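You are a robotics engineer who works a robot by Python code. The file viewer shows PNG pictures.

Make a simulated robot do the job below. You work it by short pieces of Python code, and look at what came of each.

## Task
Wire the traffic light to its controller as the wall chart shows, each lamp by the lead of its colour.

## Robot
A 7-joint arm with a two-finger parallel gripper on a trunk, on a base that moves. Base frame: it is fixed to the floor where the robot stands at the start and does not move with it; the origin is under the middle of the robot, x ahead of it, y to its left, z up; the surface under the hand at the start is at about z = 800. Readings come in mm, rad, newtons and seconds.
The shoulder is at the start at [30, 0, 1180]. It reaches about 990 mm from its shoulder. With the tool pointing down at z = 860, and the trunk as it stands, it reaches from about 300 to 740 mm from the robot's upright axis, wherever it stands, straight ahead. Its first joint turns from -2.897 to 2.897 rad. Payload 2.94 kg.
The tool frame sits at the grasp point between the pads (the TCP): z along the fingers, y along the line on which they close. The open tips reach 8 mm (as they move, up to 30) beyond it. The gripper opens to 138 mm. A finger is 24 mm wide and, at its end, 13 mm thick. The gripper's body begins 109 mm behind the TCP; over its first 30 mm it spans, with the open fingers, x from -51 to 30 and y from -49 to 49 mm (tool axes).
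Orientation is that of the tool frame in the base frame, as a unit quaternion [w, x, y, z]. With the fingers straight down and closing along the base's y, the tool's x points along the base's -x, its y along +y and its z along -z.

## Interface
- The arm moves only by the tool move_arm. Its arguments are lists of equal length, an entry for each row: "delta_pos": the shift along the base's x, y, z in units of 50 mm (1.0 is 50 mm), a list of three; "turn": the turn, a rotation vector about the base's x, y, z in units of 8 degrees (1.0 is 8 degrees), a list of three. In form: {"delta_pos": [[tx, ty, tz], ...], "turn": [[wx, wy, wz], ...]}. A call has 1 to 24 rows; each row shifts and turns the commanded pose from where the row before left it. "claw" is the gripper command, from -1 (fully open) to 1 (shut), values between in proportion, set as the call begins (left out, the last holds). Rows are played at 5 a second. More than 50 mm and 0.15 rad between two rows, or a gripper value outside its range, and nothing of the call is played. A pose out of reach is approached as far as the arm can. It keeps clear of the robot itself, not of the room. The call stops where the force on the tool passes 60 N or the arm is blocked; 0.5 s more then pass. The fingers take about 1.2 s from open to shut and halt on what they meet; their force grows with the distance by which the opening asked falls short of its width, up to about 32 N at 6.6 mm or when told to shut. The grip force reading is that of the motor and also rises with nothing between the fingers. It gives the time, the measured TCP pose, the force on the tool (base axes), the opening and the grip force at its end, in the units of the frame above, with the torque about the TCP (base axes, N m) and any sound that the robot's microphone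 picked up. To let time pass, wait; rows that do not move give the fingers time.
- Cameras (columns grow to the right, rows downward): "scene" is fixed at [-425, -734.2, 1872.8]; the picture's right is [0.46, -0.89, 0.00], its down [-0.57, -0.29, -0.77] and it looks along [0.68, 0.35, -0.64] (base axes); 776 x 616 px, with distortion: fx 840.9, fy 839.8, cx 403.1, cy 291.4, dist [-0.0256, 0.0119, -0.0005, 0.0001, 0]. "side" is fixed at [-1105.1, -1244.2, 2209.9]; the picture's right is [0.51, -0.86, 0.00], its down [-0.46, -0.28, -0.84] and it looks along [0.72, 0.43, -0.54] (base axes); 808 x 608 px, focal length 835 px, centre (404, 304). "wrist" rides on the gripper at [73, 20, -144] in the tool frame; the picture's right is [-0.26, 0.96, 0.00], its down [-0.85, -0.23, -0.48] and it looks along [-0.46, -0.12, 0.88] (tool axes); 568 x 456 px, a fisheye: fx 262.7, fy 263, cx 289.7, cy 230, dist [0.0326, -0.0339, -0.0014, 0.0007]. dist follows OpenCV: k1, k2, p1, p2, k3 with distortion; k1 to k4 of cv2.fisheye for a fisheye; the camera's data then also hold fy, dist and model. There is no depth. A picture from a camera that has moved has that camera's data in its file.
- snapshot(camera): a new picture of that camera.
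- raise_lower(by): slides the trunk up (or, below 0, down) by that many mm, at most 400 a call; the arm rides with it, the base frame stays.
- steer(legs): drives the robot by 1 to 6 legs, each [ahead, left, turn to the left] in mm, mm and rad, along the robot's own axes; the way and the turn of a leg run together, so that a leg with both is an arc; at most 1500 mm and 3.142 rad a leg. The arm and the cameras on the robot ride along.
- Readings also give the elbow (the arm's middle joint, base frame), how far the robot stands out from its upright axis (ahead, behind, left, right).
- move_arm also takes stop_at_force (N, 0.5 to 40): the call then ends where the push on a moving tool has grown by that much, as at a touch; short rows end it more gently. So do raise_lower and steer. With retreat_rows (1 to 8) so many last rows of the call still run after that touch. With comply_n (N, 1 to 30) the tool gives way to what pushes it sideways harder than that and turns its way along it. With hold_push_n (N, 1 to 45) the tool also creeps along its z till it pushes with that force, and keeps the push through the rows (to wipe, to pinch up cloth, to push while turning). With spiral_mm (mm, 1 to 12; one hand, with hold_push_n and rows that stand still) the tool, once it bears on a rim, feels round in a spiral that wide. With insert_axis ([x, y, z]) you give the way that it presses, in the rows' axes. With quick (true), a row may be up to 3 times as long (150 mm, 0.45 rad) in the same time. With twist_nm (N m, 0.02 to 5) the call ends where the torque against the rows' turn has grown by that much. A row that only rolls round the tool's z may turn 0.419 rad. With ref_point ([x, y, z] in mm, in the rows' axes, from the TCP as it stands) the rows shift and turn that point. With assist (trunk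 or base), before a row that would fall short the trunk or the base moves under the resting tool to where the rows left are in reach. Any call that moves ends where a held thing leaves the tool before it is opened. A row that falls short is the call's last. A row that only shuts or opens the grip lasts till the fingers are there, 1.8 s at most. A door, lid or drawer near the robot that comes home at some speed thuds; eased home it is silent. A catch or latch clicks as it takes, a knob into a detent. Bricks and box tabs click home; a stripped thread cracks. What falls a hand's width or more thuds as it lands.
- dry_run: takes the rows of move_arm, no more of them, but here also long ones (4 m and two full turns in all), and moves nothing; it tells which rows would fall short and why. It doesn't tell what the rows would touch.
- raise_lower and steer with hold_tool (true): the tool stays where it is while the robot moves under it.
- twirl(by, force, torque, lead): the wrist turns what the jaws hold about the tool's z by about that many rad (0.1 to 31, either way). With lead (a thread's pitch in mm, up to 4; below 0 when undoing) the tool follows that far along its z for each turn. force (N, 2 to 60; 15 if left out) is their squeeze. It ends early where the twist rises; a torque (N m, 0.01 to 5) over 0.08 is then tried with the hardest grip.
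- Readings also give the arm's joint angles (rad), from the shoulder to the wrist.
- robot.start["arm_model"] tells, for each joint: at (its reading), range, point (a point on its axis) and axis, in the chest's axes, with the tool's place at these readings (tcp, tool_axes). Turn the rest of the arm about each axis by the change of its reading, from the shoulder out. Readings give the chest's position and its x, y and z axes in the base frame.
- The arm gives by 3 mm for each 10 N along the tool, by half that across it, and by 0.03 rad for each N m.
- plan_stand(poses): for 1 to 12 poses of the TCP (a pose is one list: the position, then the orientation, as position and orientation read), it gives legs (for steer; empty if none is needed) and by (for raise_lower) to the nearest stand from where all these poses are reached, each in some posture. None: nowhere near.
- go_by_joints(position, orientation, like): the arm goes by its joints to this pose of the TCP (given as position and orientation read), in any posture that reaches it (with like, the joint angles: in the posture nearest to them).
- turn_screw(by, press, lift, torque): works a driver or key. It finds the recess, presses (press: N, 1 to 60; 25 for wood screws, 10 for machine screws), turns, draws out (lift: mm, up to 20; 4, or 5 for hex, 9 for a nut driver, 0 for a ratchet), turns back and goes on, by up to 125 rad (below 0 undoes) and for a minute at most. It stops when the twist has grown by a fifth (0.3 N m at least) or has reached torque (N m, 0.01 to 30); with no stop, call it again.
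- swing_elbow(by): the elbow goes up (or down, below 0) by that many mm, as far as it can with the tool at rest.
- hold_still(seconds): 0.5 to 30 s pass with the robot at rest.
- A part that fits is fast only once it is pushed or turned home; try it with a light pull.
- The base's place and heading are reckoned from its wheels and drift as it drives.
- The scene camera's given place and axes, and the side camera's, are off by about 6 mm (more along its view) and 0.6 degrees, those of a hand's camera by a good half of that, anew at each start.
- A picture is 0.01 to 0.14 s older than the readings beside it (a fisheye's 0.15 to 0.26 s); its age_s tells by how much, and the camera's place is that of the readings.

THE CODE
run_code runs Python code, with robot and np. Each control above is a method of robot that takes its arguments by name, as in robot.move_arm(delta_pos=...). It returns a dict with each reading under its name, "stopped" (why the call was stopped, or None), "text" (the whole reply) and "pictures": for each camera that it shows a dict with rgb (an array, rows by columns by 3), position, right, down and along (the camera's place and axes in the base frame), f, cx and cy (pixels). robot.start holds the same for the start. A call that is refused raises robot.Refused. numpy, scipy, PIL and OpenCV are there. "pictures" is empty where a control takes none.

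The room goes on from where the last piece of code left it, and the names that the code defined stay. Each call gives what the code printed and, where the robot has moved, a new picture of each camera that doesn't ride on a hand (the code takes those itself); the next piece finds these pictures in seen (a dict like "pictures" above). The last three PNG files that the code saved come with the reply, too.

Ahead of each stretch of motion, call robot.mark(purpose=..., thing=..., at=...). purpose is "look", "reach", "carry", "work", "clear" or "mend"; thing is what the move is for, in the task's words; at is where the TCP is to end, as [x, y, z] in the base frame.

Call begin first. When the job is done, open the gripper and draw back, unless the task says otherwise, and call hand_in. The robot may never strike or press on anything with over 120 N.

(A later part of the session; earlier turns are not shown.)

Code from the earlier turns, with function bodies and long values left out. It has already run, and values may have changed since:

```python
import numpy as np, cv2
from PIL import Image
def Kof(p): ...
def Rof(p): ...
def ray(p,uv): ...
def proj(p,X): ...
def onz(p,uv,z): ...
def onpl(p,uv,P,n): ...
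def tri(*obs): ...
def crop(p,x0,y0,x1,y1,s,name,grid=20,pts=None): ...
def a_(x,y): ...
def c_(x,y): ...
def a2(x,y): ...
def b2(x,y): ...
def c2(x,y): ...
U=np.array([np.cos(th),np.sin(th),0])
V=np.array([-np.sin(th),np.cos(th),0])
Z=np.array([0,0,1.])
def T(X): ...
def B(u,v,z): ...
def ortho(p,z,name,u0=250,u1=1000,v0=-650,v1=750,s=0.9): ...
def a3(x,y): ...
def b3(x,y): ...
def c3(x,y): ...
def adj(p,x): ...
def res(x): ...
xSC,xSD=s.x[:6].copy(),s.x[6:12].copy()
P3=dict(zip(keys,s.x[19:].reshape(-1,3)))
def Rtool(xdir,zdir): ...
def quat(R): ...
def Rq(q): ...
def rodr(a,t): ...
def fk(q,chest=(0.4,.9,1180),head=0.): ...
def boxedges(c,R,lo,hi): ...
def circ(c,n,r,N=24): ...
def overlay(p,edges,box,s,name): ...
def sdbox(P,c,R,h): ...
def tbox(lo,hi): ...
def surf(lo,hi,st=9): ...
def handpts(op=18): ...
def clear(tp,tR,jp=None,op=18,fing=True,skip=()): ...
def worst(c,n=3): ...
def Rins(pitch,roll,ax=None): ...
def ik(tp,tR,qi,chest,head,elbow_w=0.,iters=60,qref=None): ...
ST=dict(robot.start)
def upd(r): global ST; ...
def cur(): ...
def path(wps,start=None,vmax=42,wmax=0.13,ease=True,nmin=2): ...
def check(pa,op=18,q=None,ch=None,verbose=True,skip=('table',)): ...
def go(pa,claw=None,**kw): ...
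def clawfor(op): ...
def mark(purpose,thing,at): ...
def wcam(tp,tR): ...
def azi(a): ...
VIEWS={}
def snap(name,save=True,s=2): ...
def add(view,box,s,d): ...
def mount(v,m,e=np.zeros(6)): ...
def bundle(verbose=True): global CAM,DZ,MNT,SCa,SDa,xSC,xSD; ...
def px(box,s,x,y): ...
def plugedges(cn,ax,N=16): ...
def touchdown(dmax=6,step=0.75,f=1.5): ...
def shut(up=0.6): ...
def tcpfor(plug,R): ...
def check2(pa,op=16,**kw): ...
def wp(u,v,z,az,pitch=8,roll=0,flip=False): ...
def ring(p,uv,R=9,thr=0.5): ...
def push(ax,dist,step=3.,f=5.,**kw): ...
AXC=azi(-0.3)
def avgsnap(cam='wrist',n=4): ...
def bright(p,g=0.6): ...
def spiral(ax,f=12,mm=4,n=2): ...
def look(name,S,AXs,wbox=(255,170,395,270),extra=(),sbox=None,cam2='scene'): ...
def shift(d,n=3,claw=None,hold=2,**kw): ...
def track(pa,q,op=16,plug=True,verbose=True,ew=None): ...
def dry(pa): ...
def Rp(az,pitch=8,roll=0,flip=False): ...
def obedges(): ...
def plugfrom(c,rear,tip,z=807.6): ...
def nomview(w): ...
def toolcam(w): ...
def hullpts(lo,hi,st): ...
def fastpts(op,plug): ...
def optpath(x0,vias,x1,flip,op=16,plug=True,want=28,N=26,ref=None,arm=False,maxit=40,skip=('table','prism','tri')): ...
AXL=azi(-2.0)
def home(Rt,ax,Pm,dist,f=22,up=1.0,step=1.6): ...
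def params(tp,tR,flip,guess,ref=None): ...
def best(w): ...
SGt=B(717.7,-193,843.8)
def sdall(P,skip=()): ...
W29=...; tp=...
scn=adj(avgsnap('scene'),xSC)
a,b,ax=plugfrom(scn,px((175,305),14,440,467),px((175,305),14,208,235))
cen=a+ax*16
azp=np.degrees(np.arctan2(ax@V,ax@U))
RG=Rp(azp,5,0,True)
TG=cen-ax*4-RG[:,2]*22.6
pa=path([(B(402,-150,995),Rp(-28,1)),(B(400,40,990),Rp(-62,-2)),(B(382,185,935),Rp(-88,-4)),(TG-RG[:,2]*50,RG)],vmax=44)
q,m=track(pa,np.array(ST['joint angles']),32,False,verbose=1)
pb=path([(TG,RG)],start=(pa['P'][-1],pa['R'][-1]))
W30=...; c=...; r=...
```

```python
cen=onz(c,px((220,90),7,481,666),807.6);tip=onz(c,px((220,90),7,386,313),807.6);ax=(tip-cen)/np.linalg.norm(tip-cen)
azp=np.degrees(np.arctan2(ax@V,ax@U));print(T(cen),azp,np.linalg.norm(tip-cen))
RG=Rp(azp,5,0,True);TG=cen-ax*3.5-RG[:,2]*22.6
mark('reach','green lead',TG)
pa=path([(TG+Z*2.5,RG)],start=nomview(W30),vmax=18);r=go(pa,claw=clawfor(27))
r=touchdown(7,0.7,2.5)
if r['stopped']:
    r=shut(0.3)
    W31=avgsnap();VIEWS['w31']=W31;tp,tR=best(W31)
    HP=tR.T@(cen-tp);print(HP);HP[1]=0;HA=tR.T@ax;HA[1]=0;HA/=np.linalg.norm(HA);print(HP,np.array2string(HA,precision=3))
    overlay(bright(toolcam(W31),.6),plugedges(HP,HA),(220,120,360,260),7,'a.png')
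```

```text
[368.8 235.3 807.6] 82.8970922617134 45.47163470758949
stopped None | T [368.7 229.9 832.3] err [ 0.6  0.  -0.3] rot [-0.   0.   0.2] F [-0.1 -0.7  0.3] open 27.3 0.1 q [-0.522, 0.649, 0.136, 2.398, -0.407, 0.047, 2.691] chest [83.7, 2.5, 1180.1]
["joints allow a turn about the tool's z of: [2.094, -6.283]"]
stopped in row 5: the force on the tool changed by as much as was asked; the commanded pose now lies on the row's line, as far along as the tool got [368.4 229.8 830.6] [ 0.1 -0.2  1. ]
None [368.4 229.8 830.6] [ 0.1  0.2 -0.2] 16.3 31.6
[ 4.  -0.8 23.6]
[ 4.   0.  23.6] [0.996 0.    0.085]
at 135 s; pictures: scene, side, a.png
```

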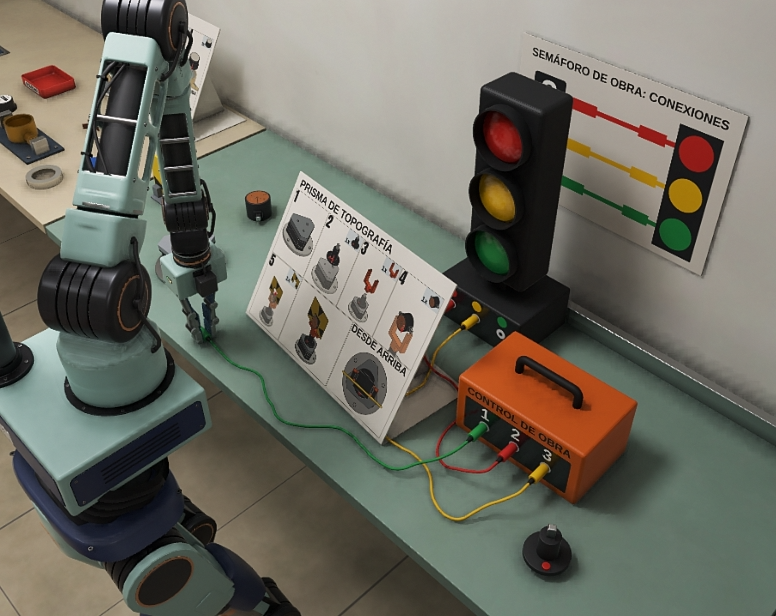

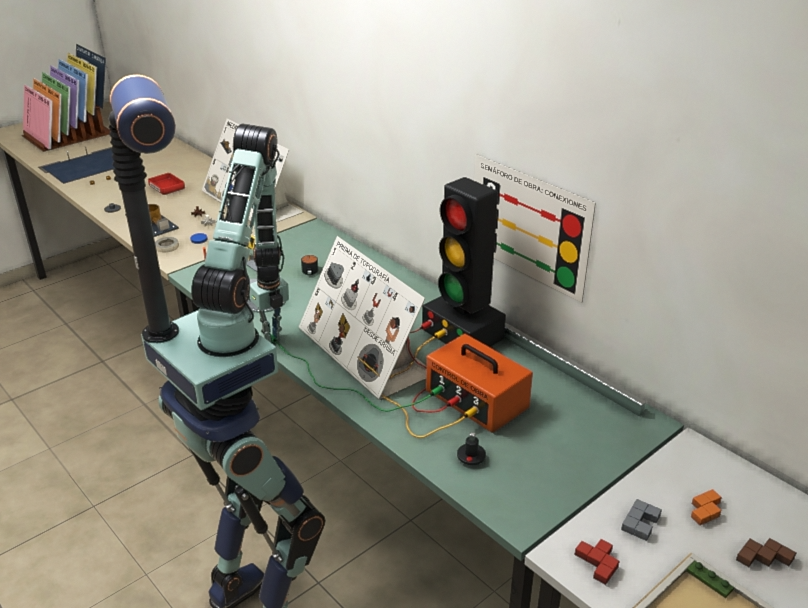

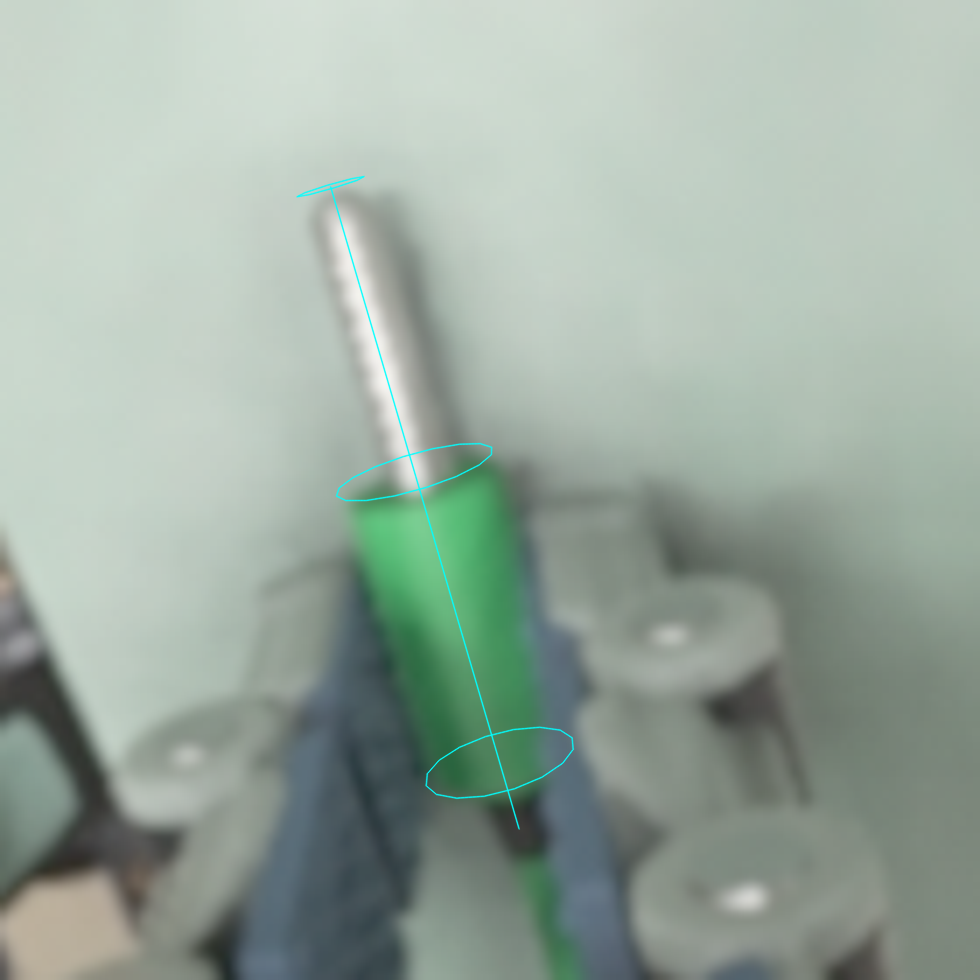

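```python
from PIL import Image
sc=avgsnap('scene');sd=avgsnap('side')
Image.fromarray(np.clip(sc['rgb'],0,255).astype(np.uint8)).resize((1552,1232),Image.LANCZOS).save('a.png')
Image.fromarray(np.clip(sd['rgb'],0,255).astype(np.uint8)).resize((1616,1216),Image.LANCZOS).save('b.png')
print(ST['joint angles'],ST['opening'])
```

```text
[-0.527, 0.654, 0.133, 2.396, -0.405, 0.042, 2.691] 16.3
at 135 s; pictures: a.png, b.png
```

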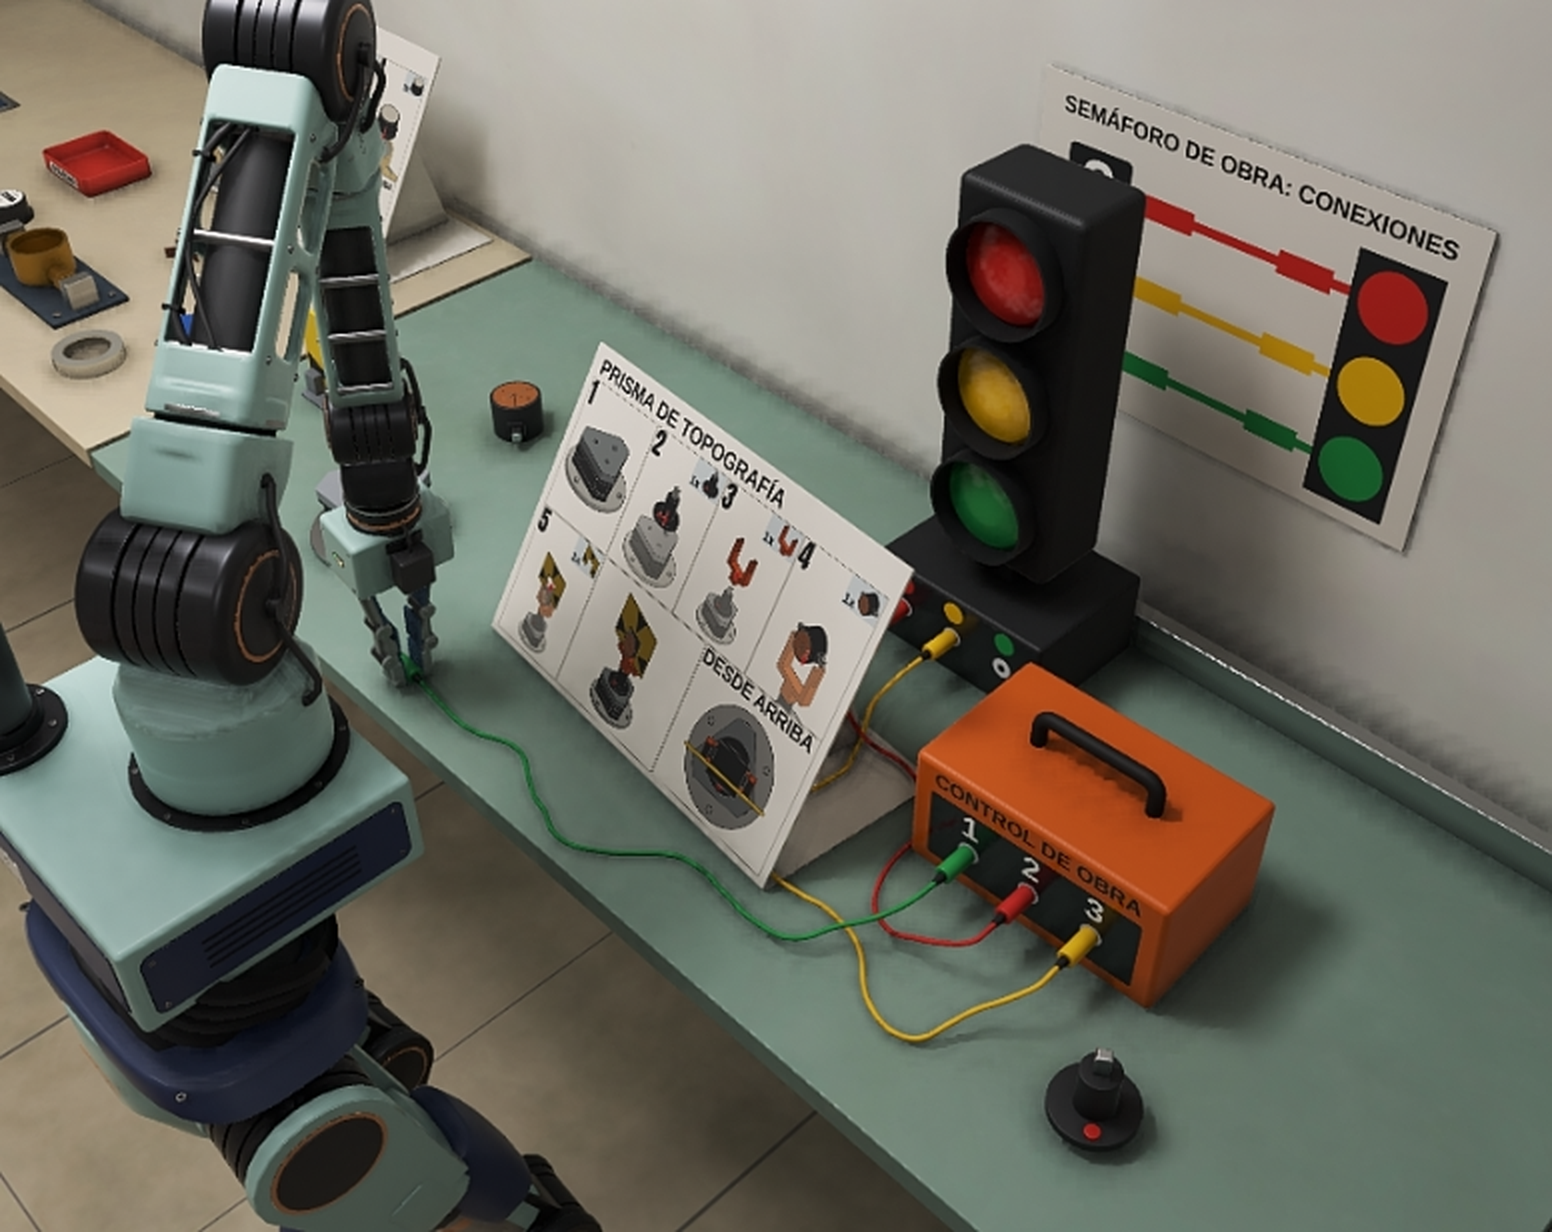

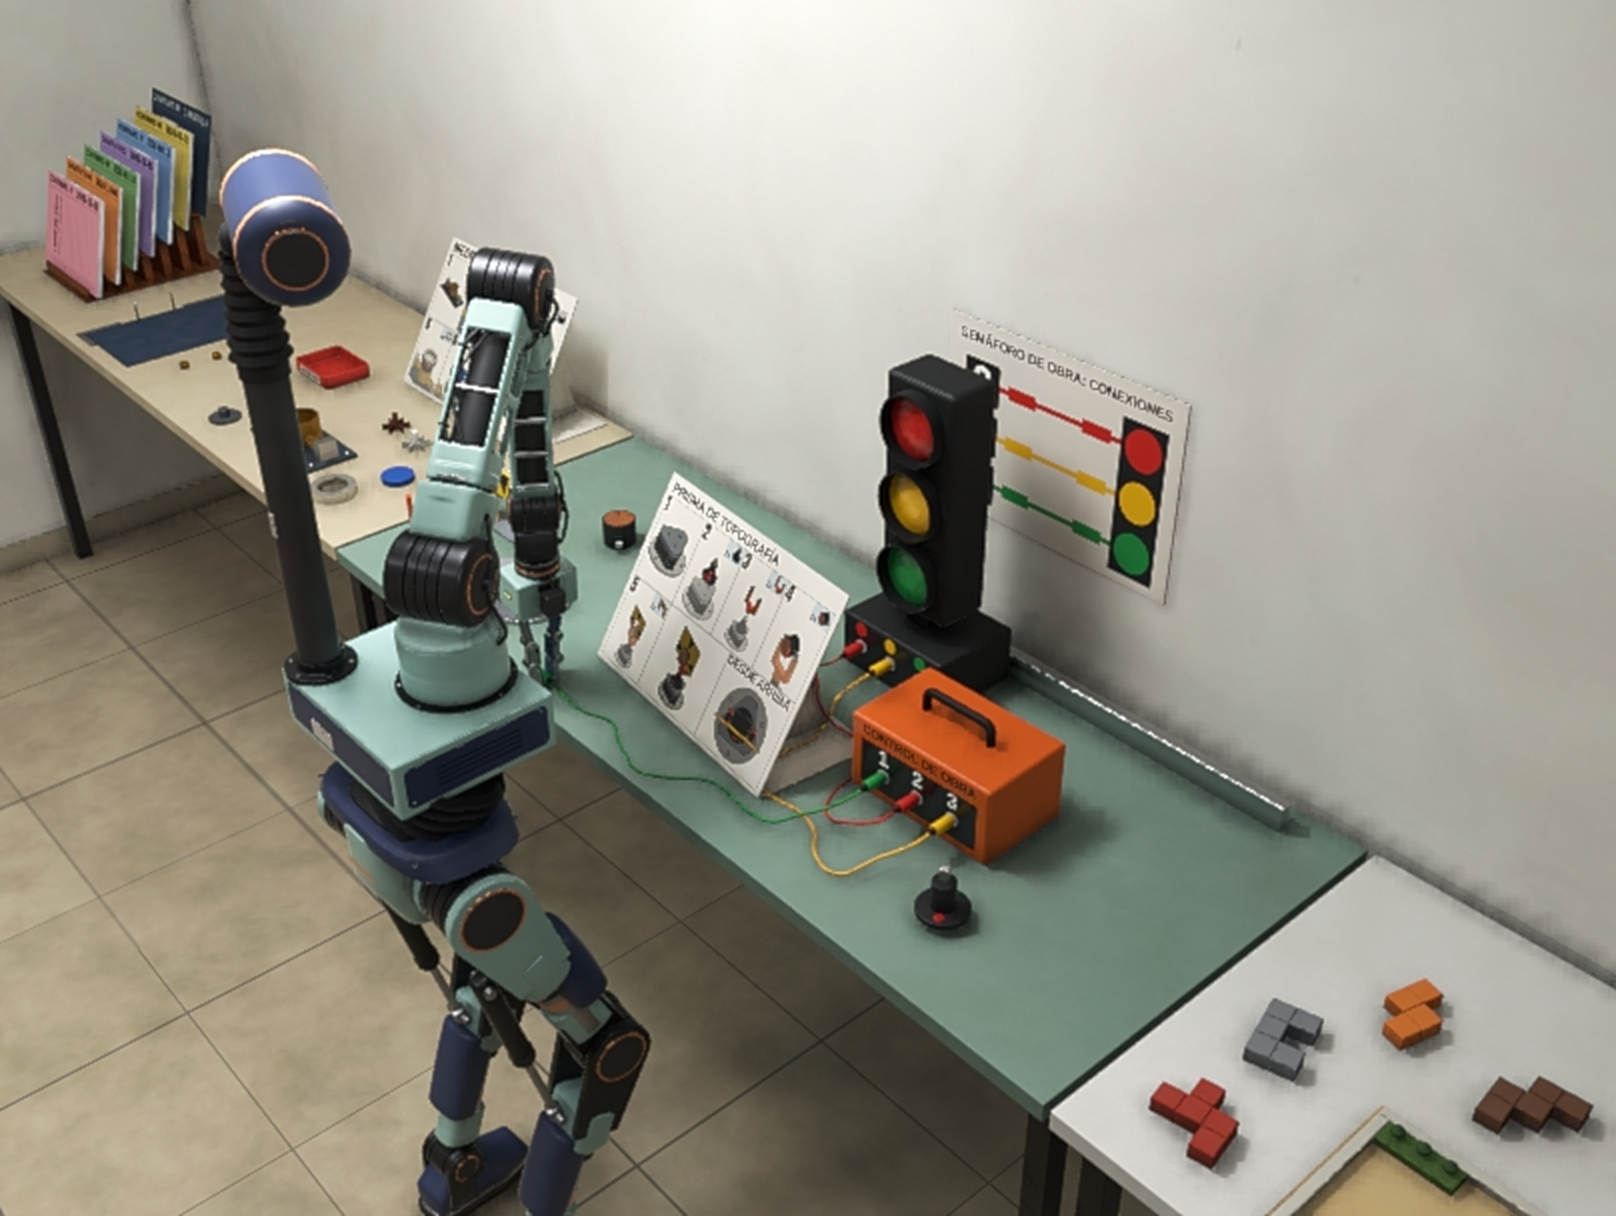

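```python
HP=np.array([2.8,0,22.9])
pit=np.degrees(np.arcsin(HA[2]))
tp,tR=cur()
x0=params(tp,tR,True,[83,5,0]);print(x0)
pre=SGt-AXL*(45+10)
x1=np.r_[T(pre)[:2],844.5,-2,pit,-7]
vias=[(390,150,920,83,5,0),(425,-60,970,80,5,0),(470,-240,990,60,5,-5),(610,-275,990,20,5,-10),(645,-205,900,0,5,-8)]
wps,vv=optpath(x0,vias,x1,True,want=28,N=36,maxit=60)
pa=path(wps)
q,m=track(pa,np.array(ST['joint angles']))
print(m,len(pa['dp']))
dry(pa)
```

```text
[368.9 234.5 808.   83.3   5.    0. ]
cost 192.17380490985312 vias [[380.0, 66.0, 867.0, 65.0, 3.0, -5.0], [394.0, -98.0, 923.0, 47.0, 1.0, -10.0], [430.0, -235.0, 968.0, 30.0, -1.0, -15.0], [550.0, -261.0, 966.0, 17.0, -5.0, -18.0], [634.0, -198.0, 933.0, 5.0, -3.0, -14.0]]
0 [368. 230. 831.] [('fing-cardfoot', 70), ('fing-card', 70), ('plug-card', 87)] q [-0.52  0.65  0.14  2.39 -0.41  0.05  2.69] 
1 [370. 209. 838.] [('fing-card', 69), ('fing-cardfoot', 70), ('plug-card', 84)] q [-0.44  0.62  0.16  2.42 -0.41  0.06  2.67] 
2 [372. 171. 851.] [('fing-cardfoot', 65), ('fing-card', 65), ('plug-cardfoot', 79)] q [-0.26  0.57  0.22  2.47 -0.42  0.1   2.64] 
3 [374. 132. 865.] [('fing-cardfoot', 63), ('fing-card', 64), ('plug-cardfoot', 76)] q [-0.06  0.53  0.29  2.5  -0.42  0.15  2.58] 
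4 [377.  94. 878.] [('fing-card', 64), ('fing-cardfoot', 64), ('plug-card', 75)] q [ 0.15  0.49  0.37  2.51 -0.41  0.22  2.5 ] 
5 [380.  56. 891.] [('fing-card', 63), ('fing-cardfoot', 69), ('plug-card', 72)] q [ 0.36  0.45  0.45  2.51 -0.37  0.29  2.4 ] 
6 [383.  18. 905.] [('fing-card', 63), ('plug-card', 69), ('fing-cardfoot', 76)] q [ 0.55  0.43  0.51  2.48 -0.33  0.38  2.29] 
7 [387. -20. 918.] [('fing-card', 63), ('plug-card', 66), ('fing-cardfoot', 85)] q [ 0.7   0.41  0.53  2.44 -0.28  0.47  2.2 ] 
8 [391. -59. 931.] [('fing-card', 62), ('plug-card', 63), ('fing-gusR', 66)] q [ 0.81  0.4   0.54  2.38 -0.24  0.56  2.11] 
9 [394. -97. 944.] [('plug-card', 61), ('fing-card', 62), ('fing-gusR', 63)] q [ 0.9   0.4   0.52  2.3  -0.21  0.65  2.05] 
10 [ 398. -135.  957.] [('plug-card', 58), ('plug-gusR', 59), ('fing-card', 62)] q [ 0.96  0.41  0.5   2.21 -0.19  0.75  2.01] 
11 [ 403. -173.  970.] [('plug-card', 54), ('plug-gusR', 55), ('fing-card', 60)] q [ 1.01  0.44  0.47  2.11 -0.17  0.84  1.99] 
12 [ 413. -210.  982.] [('plug-card', 45), ('fing-card', 57), ('plug-gusR', 58)] q [ 1.03  0.49  0.44  1.98 -0.16  0.95  2.  ] 
13 [ 434. -244.  991.] [('plug-card', 29), ('fing-card', 62), ('cam-card', 64)] q [ 1.01  0.57  0.41  1.81 -0.16  1.06  2.04] 
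14 [ 468. -265.  994.] [('plug-card', 31), ('fing-card', 48), ('plug-ctl', 57)] q [ 0.96  0.67  0.38  1.62 -0.16  1.17  2.12] 
15 [ 507. -274.  993.] [('fing-card', 35), ('fing-ctl', 45), ('plug-card', 47)] q [ 0.9   0.77  0.37  1.44 -0.15  1.27  2.2 ] 
16 [ 547. -269.  988.] [('fing-card', 32), ('fing-handle', 39), ('fing-ctl', 40)] q [ 0.83  0.86  0.35  1.28 -0.13  1.34  2.3 ] 
17 [ 583. -252.  982.] [('fing-card', 28), ('fing-ctl', 34), ('fing-handle', 34)] q [ 0.76  0.91  0.35  1.19 -0.11  1.35  2.41] 
18 [ 613. -226.  972.] [('fing-ctl', 28), ('fing-card', 38), ('plug-ctl', 40)] q [ 0.7   0.93  0.34  1.18 -0.09  1.3   2.52] 
19 [ 636. -201.  951.] [('body-card', 29), ('fing-ctl', 34), ('cam-col', 38)] q [ 0.64  0.93  0.33  1.24 -0.08  1.17  2.64] 
20 [ 650. -191.  915.] [('plug-base', 21), ('fing-ctl', 26), ('cam-col', 28)] q [ 0.61  0.94  0.3   1.33 -0.09  0.98  2.72] 
21 [ 656. -192.  883.] [('plug-base', 14), ('fing-ctl', 20), ('fing-yplugL', 28)] q [ 0.59  0.95  0.28  1.4  -0.1   0.82  2.77] 
22 [ 658. -194.  867.] [('plug-base', 11), ('fing-ctl', 16), ('fing-yplugL', 29)] q [ 0.58  0.96  0.26  1.43 -0.1   0.74  2.79] 
10.817511794039632 22
every row is in reach
at 135 s; pictures: scene, side
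```

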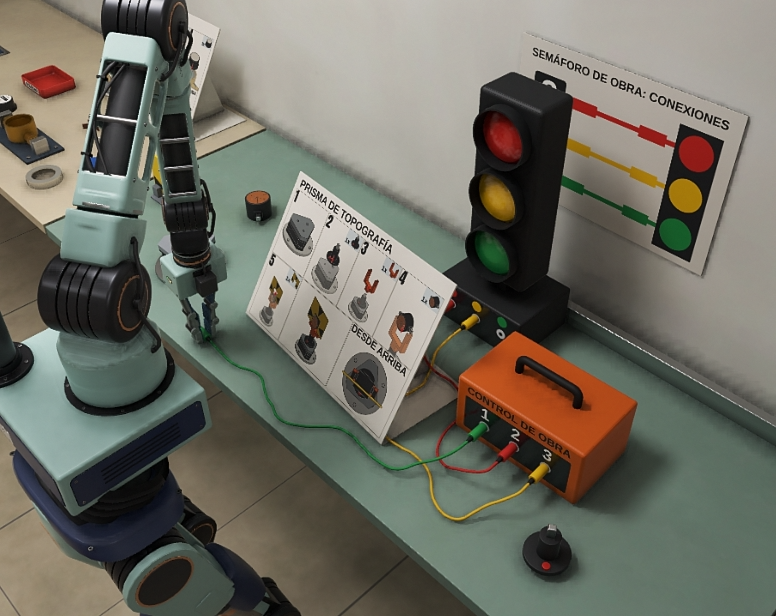

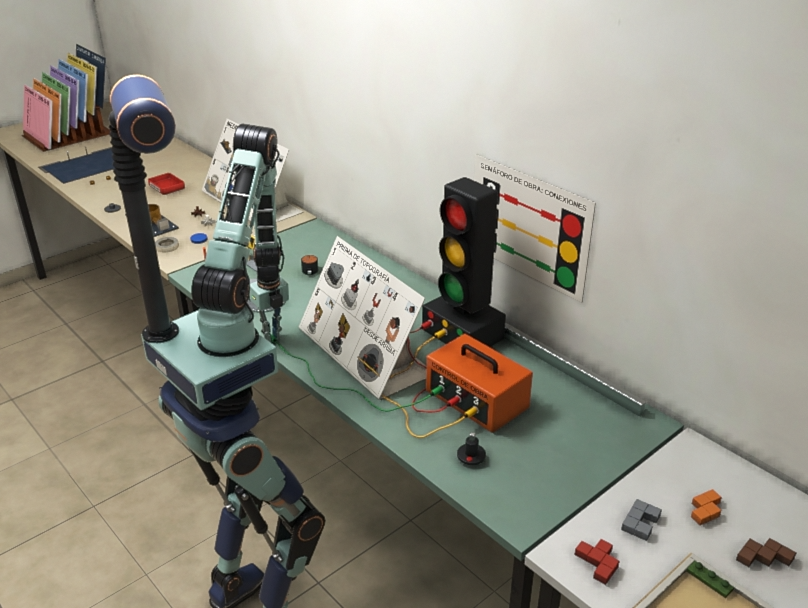

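```python
xa=np.array([392,110,935,78,4,-2.])
vias=[(402,-60,970,62,2,-8),(425,-235,985,42,0,-14),(545,-268,975,20,-5,-18),(634,-198,933,5,-3,-14)]
wps2,vv=optpath(xa,vias,x1,True,want=30,N=36,maxit=60)
wps=[wp(370,231,840,83.3,5,0,True),wp(376,205,888,83,5,0,True),wp(385,160,917,81,4.5,-1,True),wp(*xa,True)]+wps2
pa=path(wps,vmax=38)
q,m=track(pa,np.array(ST['joint angles']))
print(m,len(pa['dp']))
dry(pa)
```

```text
cost 141.8648688908852 vias [[406.0, -68.0, 964.0, 57.0, 2.0, -8.0], [434.0, -230.0, 987.0, 37.0, -1.0, -14.0], [541.0, -272.0, 968.0, 20.0, -5.0, -19.0], [629.0, -201.0, 944.0, 4.0, -6.0, -17.0]]
0 [368. 230. 831.] [('fing-cardfoot', 70), ('fing-card', 70), ('plug-card', 87)] q [-0.52  0.65  0.14  2.39 -0.41  0.05  2.69] 
1 [369. 228. 851.] [('fing-card', 75), ('fing-cardfoot', 75), ('plug-tri', 88)] q [-0.46  0.59  0.19  2.41 -0.4   0.1   2.68] 
2 [371. 218. 885.] [('fing-cardfoot', 85), ('fing-card', 86), ('plug-tri', 97)] q [-0.32  0.48  0.31  2.43 -0.39  0.21  2.63] 
3 [376. 197. 914.] [('fing-card', 94), ('fing-cardfoot', 100), ('fing-gusL', 103)] q [-0.13  0.39  0.45  2.46 -0.34  0.29  2.53] 
4 [383. 167. 934.] [('fing-card', 95), ('fing-gusL', 102), ('plug-card', 110)] q [ 0.06  0.33  0.55  2.47 -0.26  0.37  2.39] 
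5 [388. 134. 949.] [('fing-card', 95), ('fing-gusL', 96), ('plug-card', 109)] q [ 0.23  0.28  0.61  2.47 -0.19  0.43  2.25] 
6 [392. 100. 959.] [('fing-card', 92), ('fing-gusL', 93), ('plug-card', 106)] q [ 0.36  0.24  0.62  2.47 -0.13  0.48  2.12] 
7 [396.  64. 964.] [('fing-card', 88), ('fing-gusL', 95), ('plug-card', 101)] q [ 0.47  0.23  0.6   2.46 -0.1   0.53  2.04] 
8 [399.  28. 970.] [('fing-card', 84), ('plug-card', 95), ('plug-gusL', 96)] q [ 0.55  0.22  0.56  2.43 -0.08  0.58  1.98] 
9 [402.  -7. 976.] [('fing-card', 80), ('plug-card', 89), ('fing-gusR', 92)] q [ 0.63  0.23  0.52  2.39 -0.07  0.64  1.93] 
10 [405. -43. 982.] [('fing-card', 77), ('fing-gusR', 79), ('plug-card', 83)] q [ 0.69  0.24  0.48  2.34 -0.07  0.7   1.89] 
11 [407. -78. 988.] [('fing-card', 74), ('fing-gusR', 75), ('plug-card', 78)] q [ 0.74  0.26  0.43  2.28 -0.07  0.76  1.87] 
12 [ 409. -114.  994.] [('fing-card', 72), ('fing-gusR', 73), ('plug-card', 73)] q [ 0.79  0.29  0.39  2.21 -0.08  0.82  1.85] 
13 [ 412. -150. 1000.] [('plug-card', 67), ('plug-gusR', 68), ('fing-card', 69)] q [ 0.83  0.33  0.35  2.12 -0.08  0.88  1.84] 
14 [ 418. -185. 1005.] [('plug-card', 59), ('plug-gusR', 60), ('fing-card', 63)] q [ 0.86  0.38  0.31  2.02 -0.09  0.96  1.85] 
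15 [ 428. -220. 1009.] [('plug-card', 47), ('fing-card', 59), ('plug-gusR', 64)] q [ 0.87  0.45  0.28  1.9  -0.09  1.03  1.87] 
16 [ 446. -251. 1008.] [('plug-card', 30), ('fing-card', 63), ('cam-card', 75)] q [ 0.87  0.55  0.25  1.74 -0.09  1.12  1.92] 
17 [ 474. -273. 1003.] [('plug-card', 35), ('fing-card', 54), ('plug-ctl', 63)] q [ 0.84  0.66  0.23  1.56 -0.08  1.21  1.99] 
18 [ 508. -283.  996.] [('fing-card', 44), ('fing-ctl', 49), ('plug-ctl', 52)] q [ 0.8   0.77  0.21  1.39 -0.07  1.3   2.08] 
19 [ 543. -279.  990.] [('fing-handle', 39), ('fing-card', 39), ('fing-ctl', 41)] q [ 0.74  0.86  0.2   1.24 -0.04  1.37  2.18] 
20 [ 575. -262.  986.] [('fing-handle', 31), ('fing-card', 34), ('fing-ctl', 37)] q [ 0.69  0.92  0.19  1.15 -0.01  1.41  2.3 ] 
21 [ 601. -238.  982.] [('fing-card', 31), ('fing-ctl', 33), ('plug-ctl', 42)] q [0.63 0.94 0.19 1.11 0.01 1.4  2.42] 
22 [ 625. -213.  971.] [('fing-ctl', 34), ('body-card', 43), ('plug-ctl', 49)] q [0.58 0.94 0.18 1.14 0.04 1.33 2.53] 
23 [ 642. -196.  945.] [('body-card', 33), ('fing-ctl', 35), ('cam-col', 36)] q [0.55 0.93 0.17 1.22 0.05 1.17 2.62] 
24 [ 651. -192.  910.] [('plug-base', 19), ('fing-ctl', 24), ('cam-col', 30)] q [0.52 0.93 0.16 1.32 0.05 0.98 2.66] 
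25 [ 656. -193.  881.] [('plug-base', 13), ('fing-ctl', 20), ('fing-yplugL', 28)] q [0.51 0.94 0.15 1.39 0.05 0.82 2.68] 
26 [ 658. -194.  867.] [('plug-base', 11), ('fing-ctl', 16), ('fing-yplugL', 29)] q [0.5  0.95 0.14 1.43 0.05 0.74 2.69] 
10.817511794039717 26
every row is in reach
at 135 s; pictures: scene, side
```

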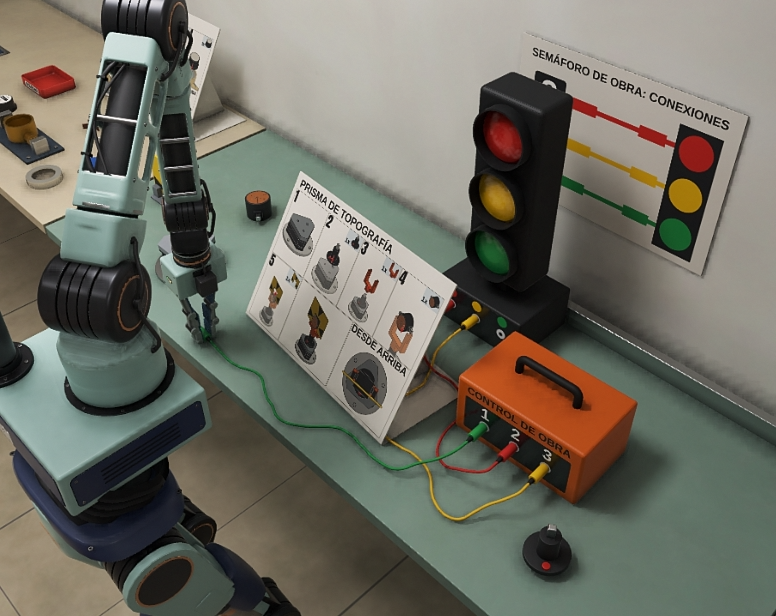

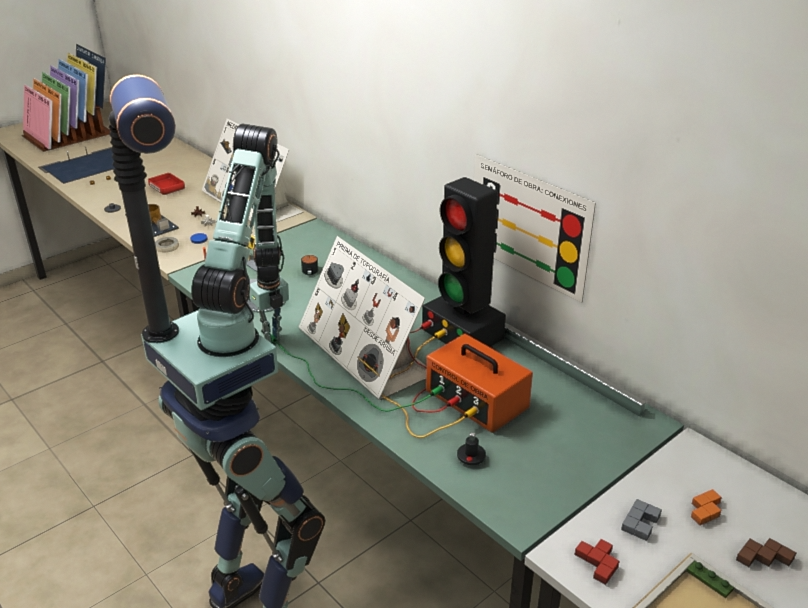

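```python
k=int(np.argmin([np.linalg.norm(T(w[0])-[490,-279,1000]) for w in wps]));print(k,T(wps[k][0]))
pa1=path(wps[:k+1],vmax=38);print(len(pa1['dp']))
mark('carry','green lead plug to the green lamp socket',wps[-1][0])
r=go(pa1)
w=avgsnap();c=mount(w,MNT);tp,tR=cur()
E=plugedges(tp+tR@HP,tR@HA)
overlay(bright(c,.5),E,(220,70,360,230),6,'b.png')
sc=adj(avgsnap('scene'),xSC);u=proj(sc,tp+tR@HP).astype(int)
overlay(bright(sc),E,(u[0]-45,u[1]-40,u[0]+45,u[1]+35),12,'a.png')
```

```text
23 [ 491.  -279.5  999.9]
18
stopped None | T [ 490.6 -281.4  998.9] err [-0.4 -2.  -1. ] rot [ 0.3 -0.1 -0. ] F [-0.6  0.3  0.1] open 16.3 32.2 q [0.737, 0.712, 0.082, 1.473, 0.012, 1.258, 1.963] chest [83.6, 2.5, 1180.1]
["joints allow a turn about the tool's z of: [1.745, -5.76]"]
at 139 s; pictures: scene, side, b.png, a.png
```

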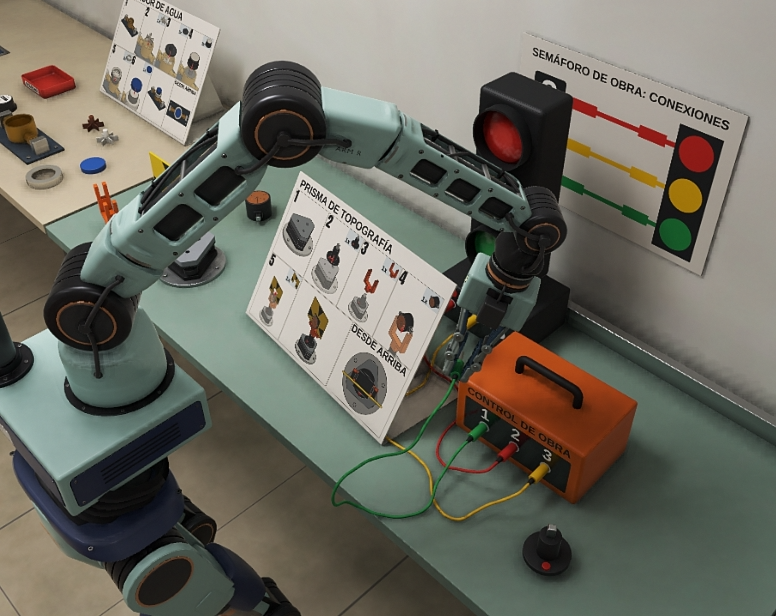

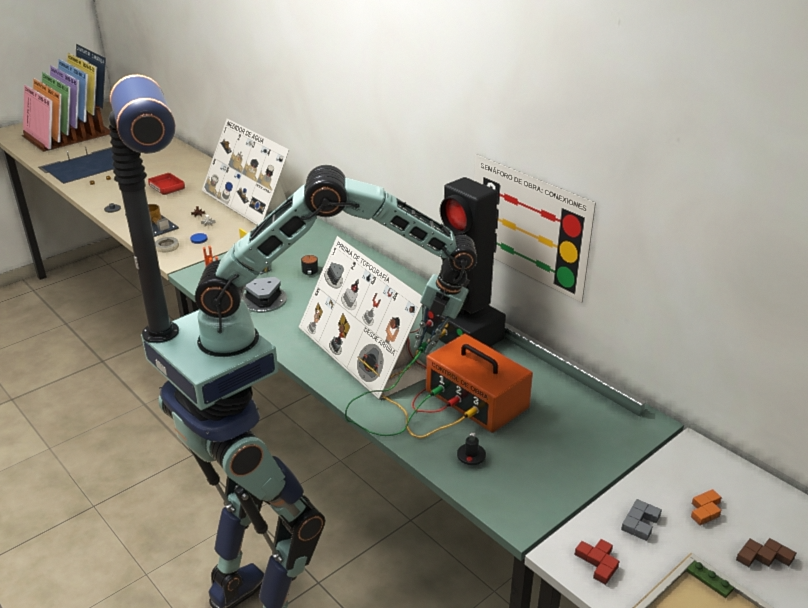

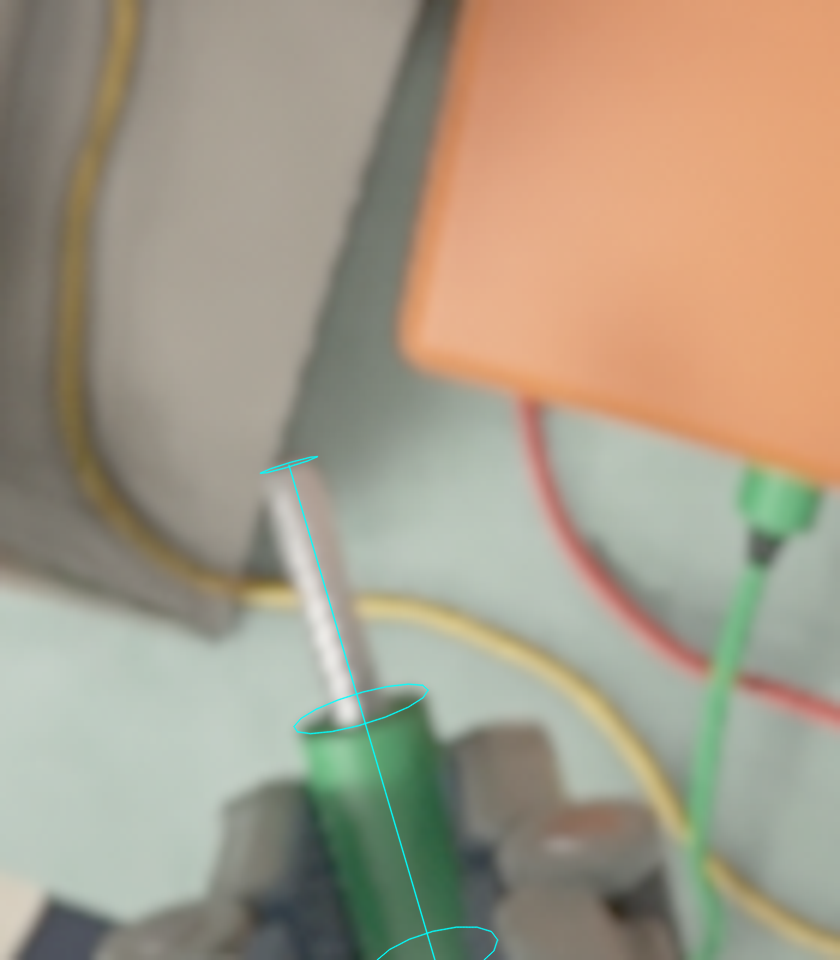

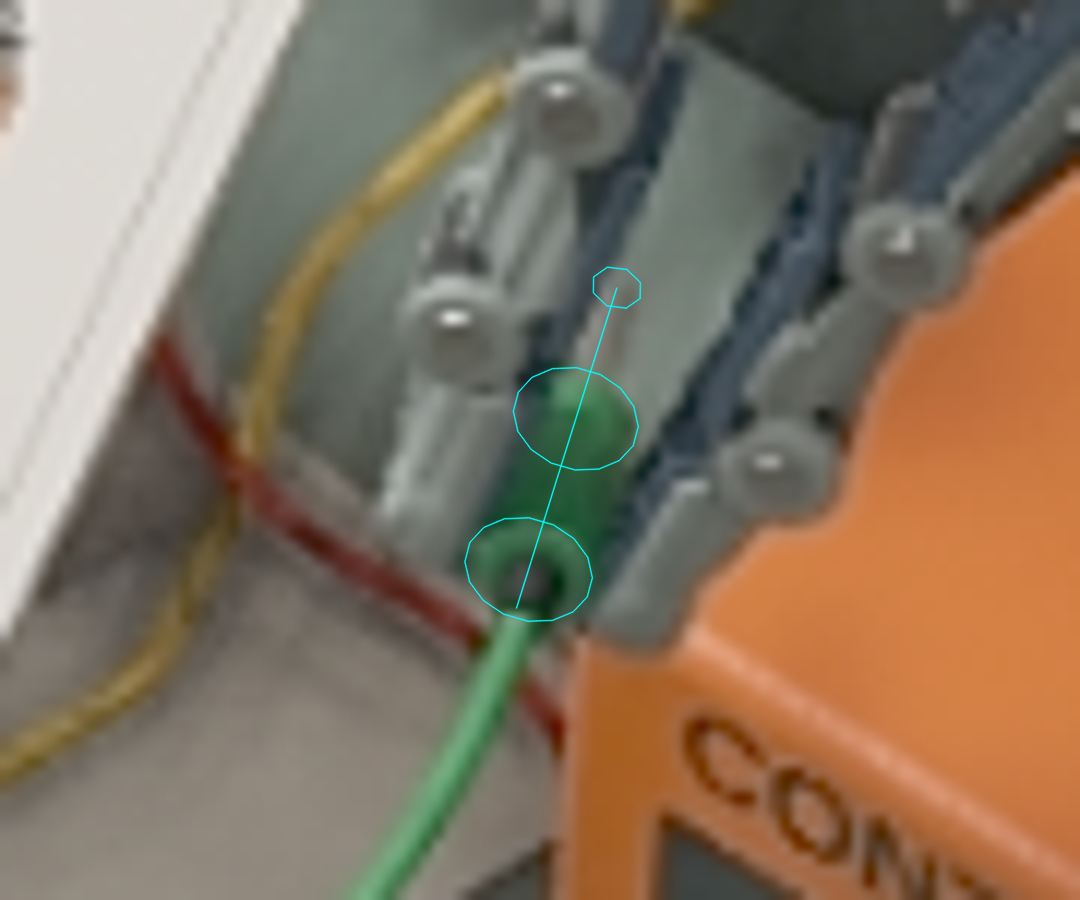

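```python
pa2=path(wps[k+1:],vmax=30)
q,m=track(pa2,np.array(ST['joint angles']));print(m)
mark('carry','green lead plug to the green lamp socket',wps[-1][0])
r=go(pa2)
c,sc=look('W40',SGt,AXL,wbox=(220,70,360,230))
```

```text
0 [ 491. -281.  999.] [('plug-card', 45), ('fing-card', 50), ('plug-ctl', 55)] q [0.73 0.71 0.08 1.47 0.01 1.26 1.97] 
1 [ 506. -283.  997.] [('fing-card', 45), ('fing-ctl', 49), ('plug-card', 52)] q [0.71 0.76 0.08 1.4  0.02 1.3  2.01] 
2 [ 534. -281.  991.] [('fing-card', 39), ('fing-ctl', 43), ('fing-handle', 46)] q [0.68 0.83 0.07 1.27 0.04 1.36 2.09] 
3 [ 560. -271.  988.] [('fing-handle', 30), ('fing-card', 38), ('fing-ctl', 39)] q [0.64 0.89 0.07 1.18 0.07 1.4  2.19] 
4 [ 583. -255.  985.] [('fing-card', 31), ('fing-handle', 33), ('fing-ctl', 36)] q [0.6  0.92 0.07 1.13 0.09 1.41 2.28] 
5 [ 604. -235.  981.] [('fing-card', 32), ('fing-ctl', 33), ('plug-ctl', 42)] q [0.56 0.93 0.06 1.11 0.11 1.4  2.38] 
6 [ 622. -215.  973.] [('fing-ctl', 34), ('body-card', 45), ('plug-ctl', 48)] q [0.52 0.94 0.06 1.13 0.14 1.35 2.46] 
7 [ 638. -200.  955.] [('body-card', 35), ('fing-ctl', 37), ('cam-col', 40)] q [0.49 0.93 0.05 1.18 0.15 1.24 2.54] 
8 [ 647. -193.  929.] [('fing-ctl', 28), ('plug-base', 28), ('cam-col', 32)] q [0.46 0.93 0.04 1.26 0.16 1.09 2.58] 
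9 [ 653. -192.  901.] [('plug-base', 17), ('fing-ctl', 23), ('cam-col', 30)] q [0.45 0.93 0.04 1.34 0.17 0.93 2.59] 
10 [ 656. -193.  878.] [('plug-base', 13), ('fing-ctl', 19), ('fing-yplugL', 28)] q [0.44 0.94 0.03 1.4  0.18 0.81 2.6 ] 
11 [ 658. -194.  867.] [('plug-base', 11), ('fing-ctl', 16), ('fing-yplugL', 29)] q [0.43 0.95 0.03 1.43 0.18 0.75 2.61] 
10.817511794039717
stopped None | T [ 658.2 -190.3  866.2] err [ 0.3  3.3 -0.7] rot [-0.2  0.2 -0.2] F [-0.8  0.3 -0.9] open 16.3 31.7 q [0.421, 0.944, 0.014, 1.435, 0.194, 0.744, 2.601] chest [85.4, 2.8, 1181.2]
["joints allow a turn about the tool's z of: [0.873, -6.283]"]
tip [ 708.  -189.6  843.7] axis [99.9 -3.8 -0.2] socket [ 717.7 -193.   843.8]
at 141 s; pictures: scene, side, b.png, a.png
```

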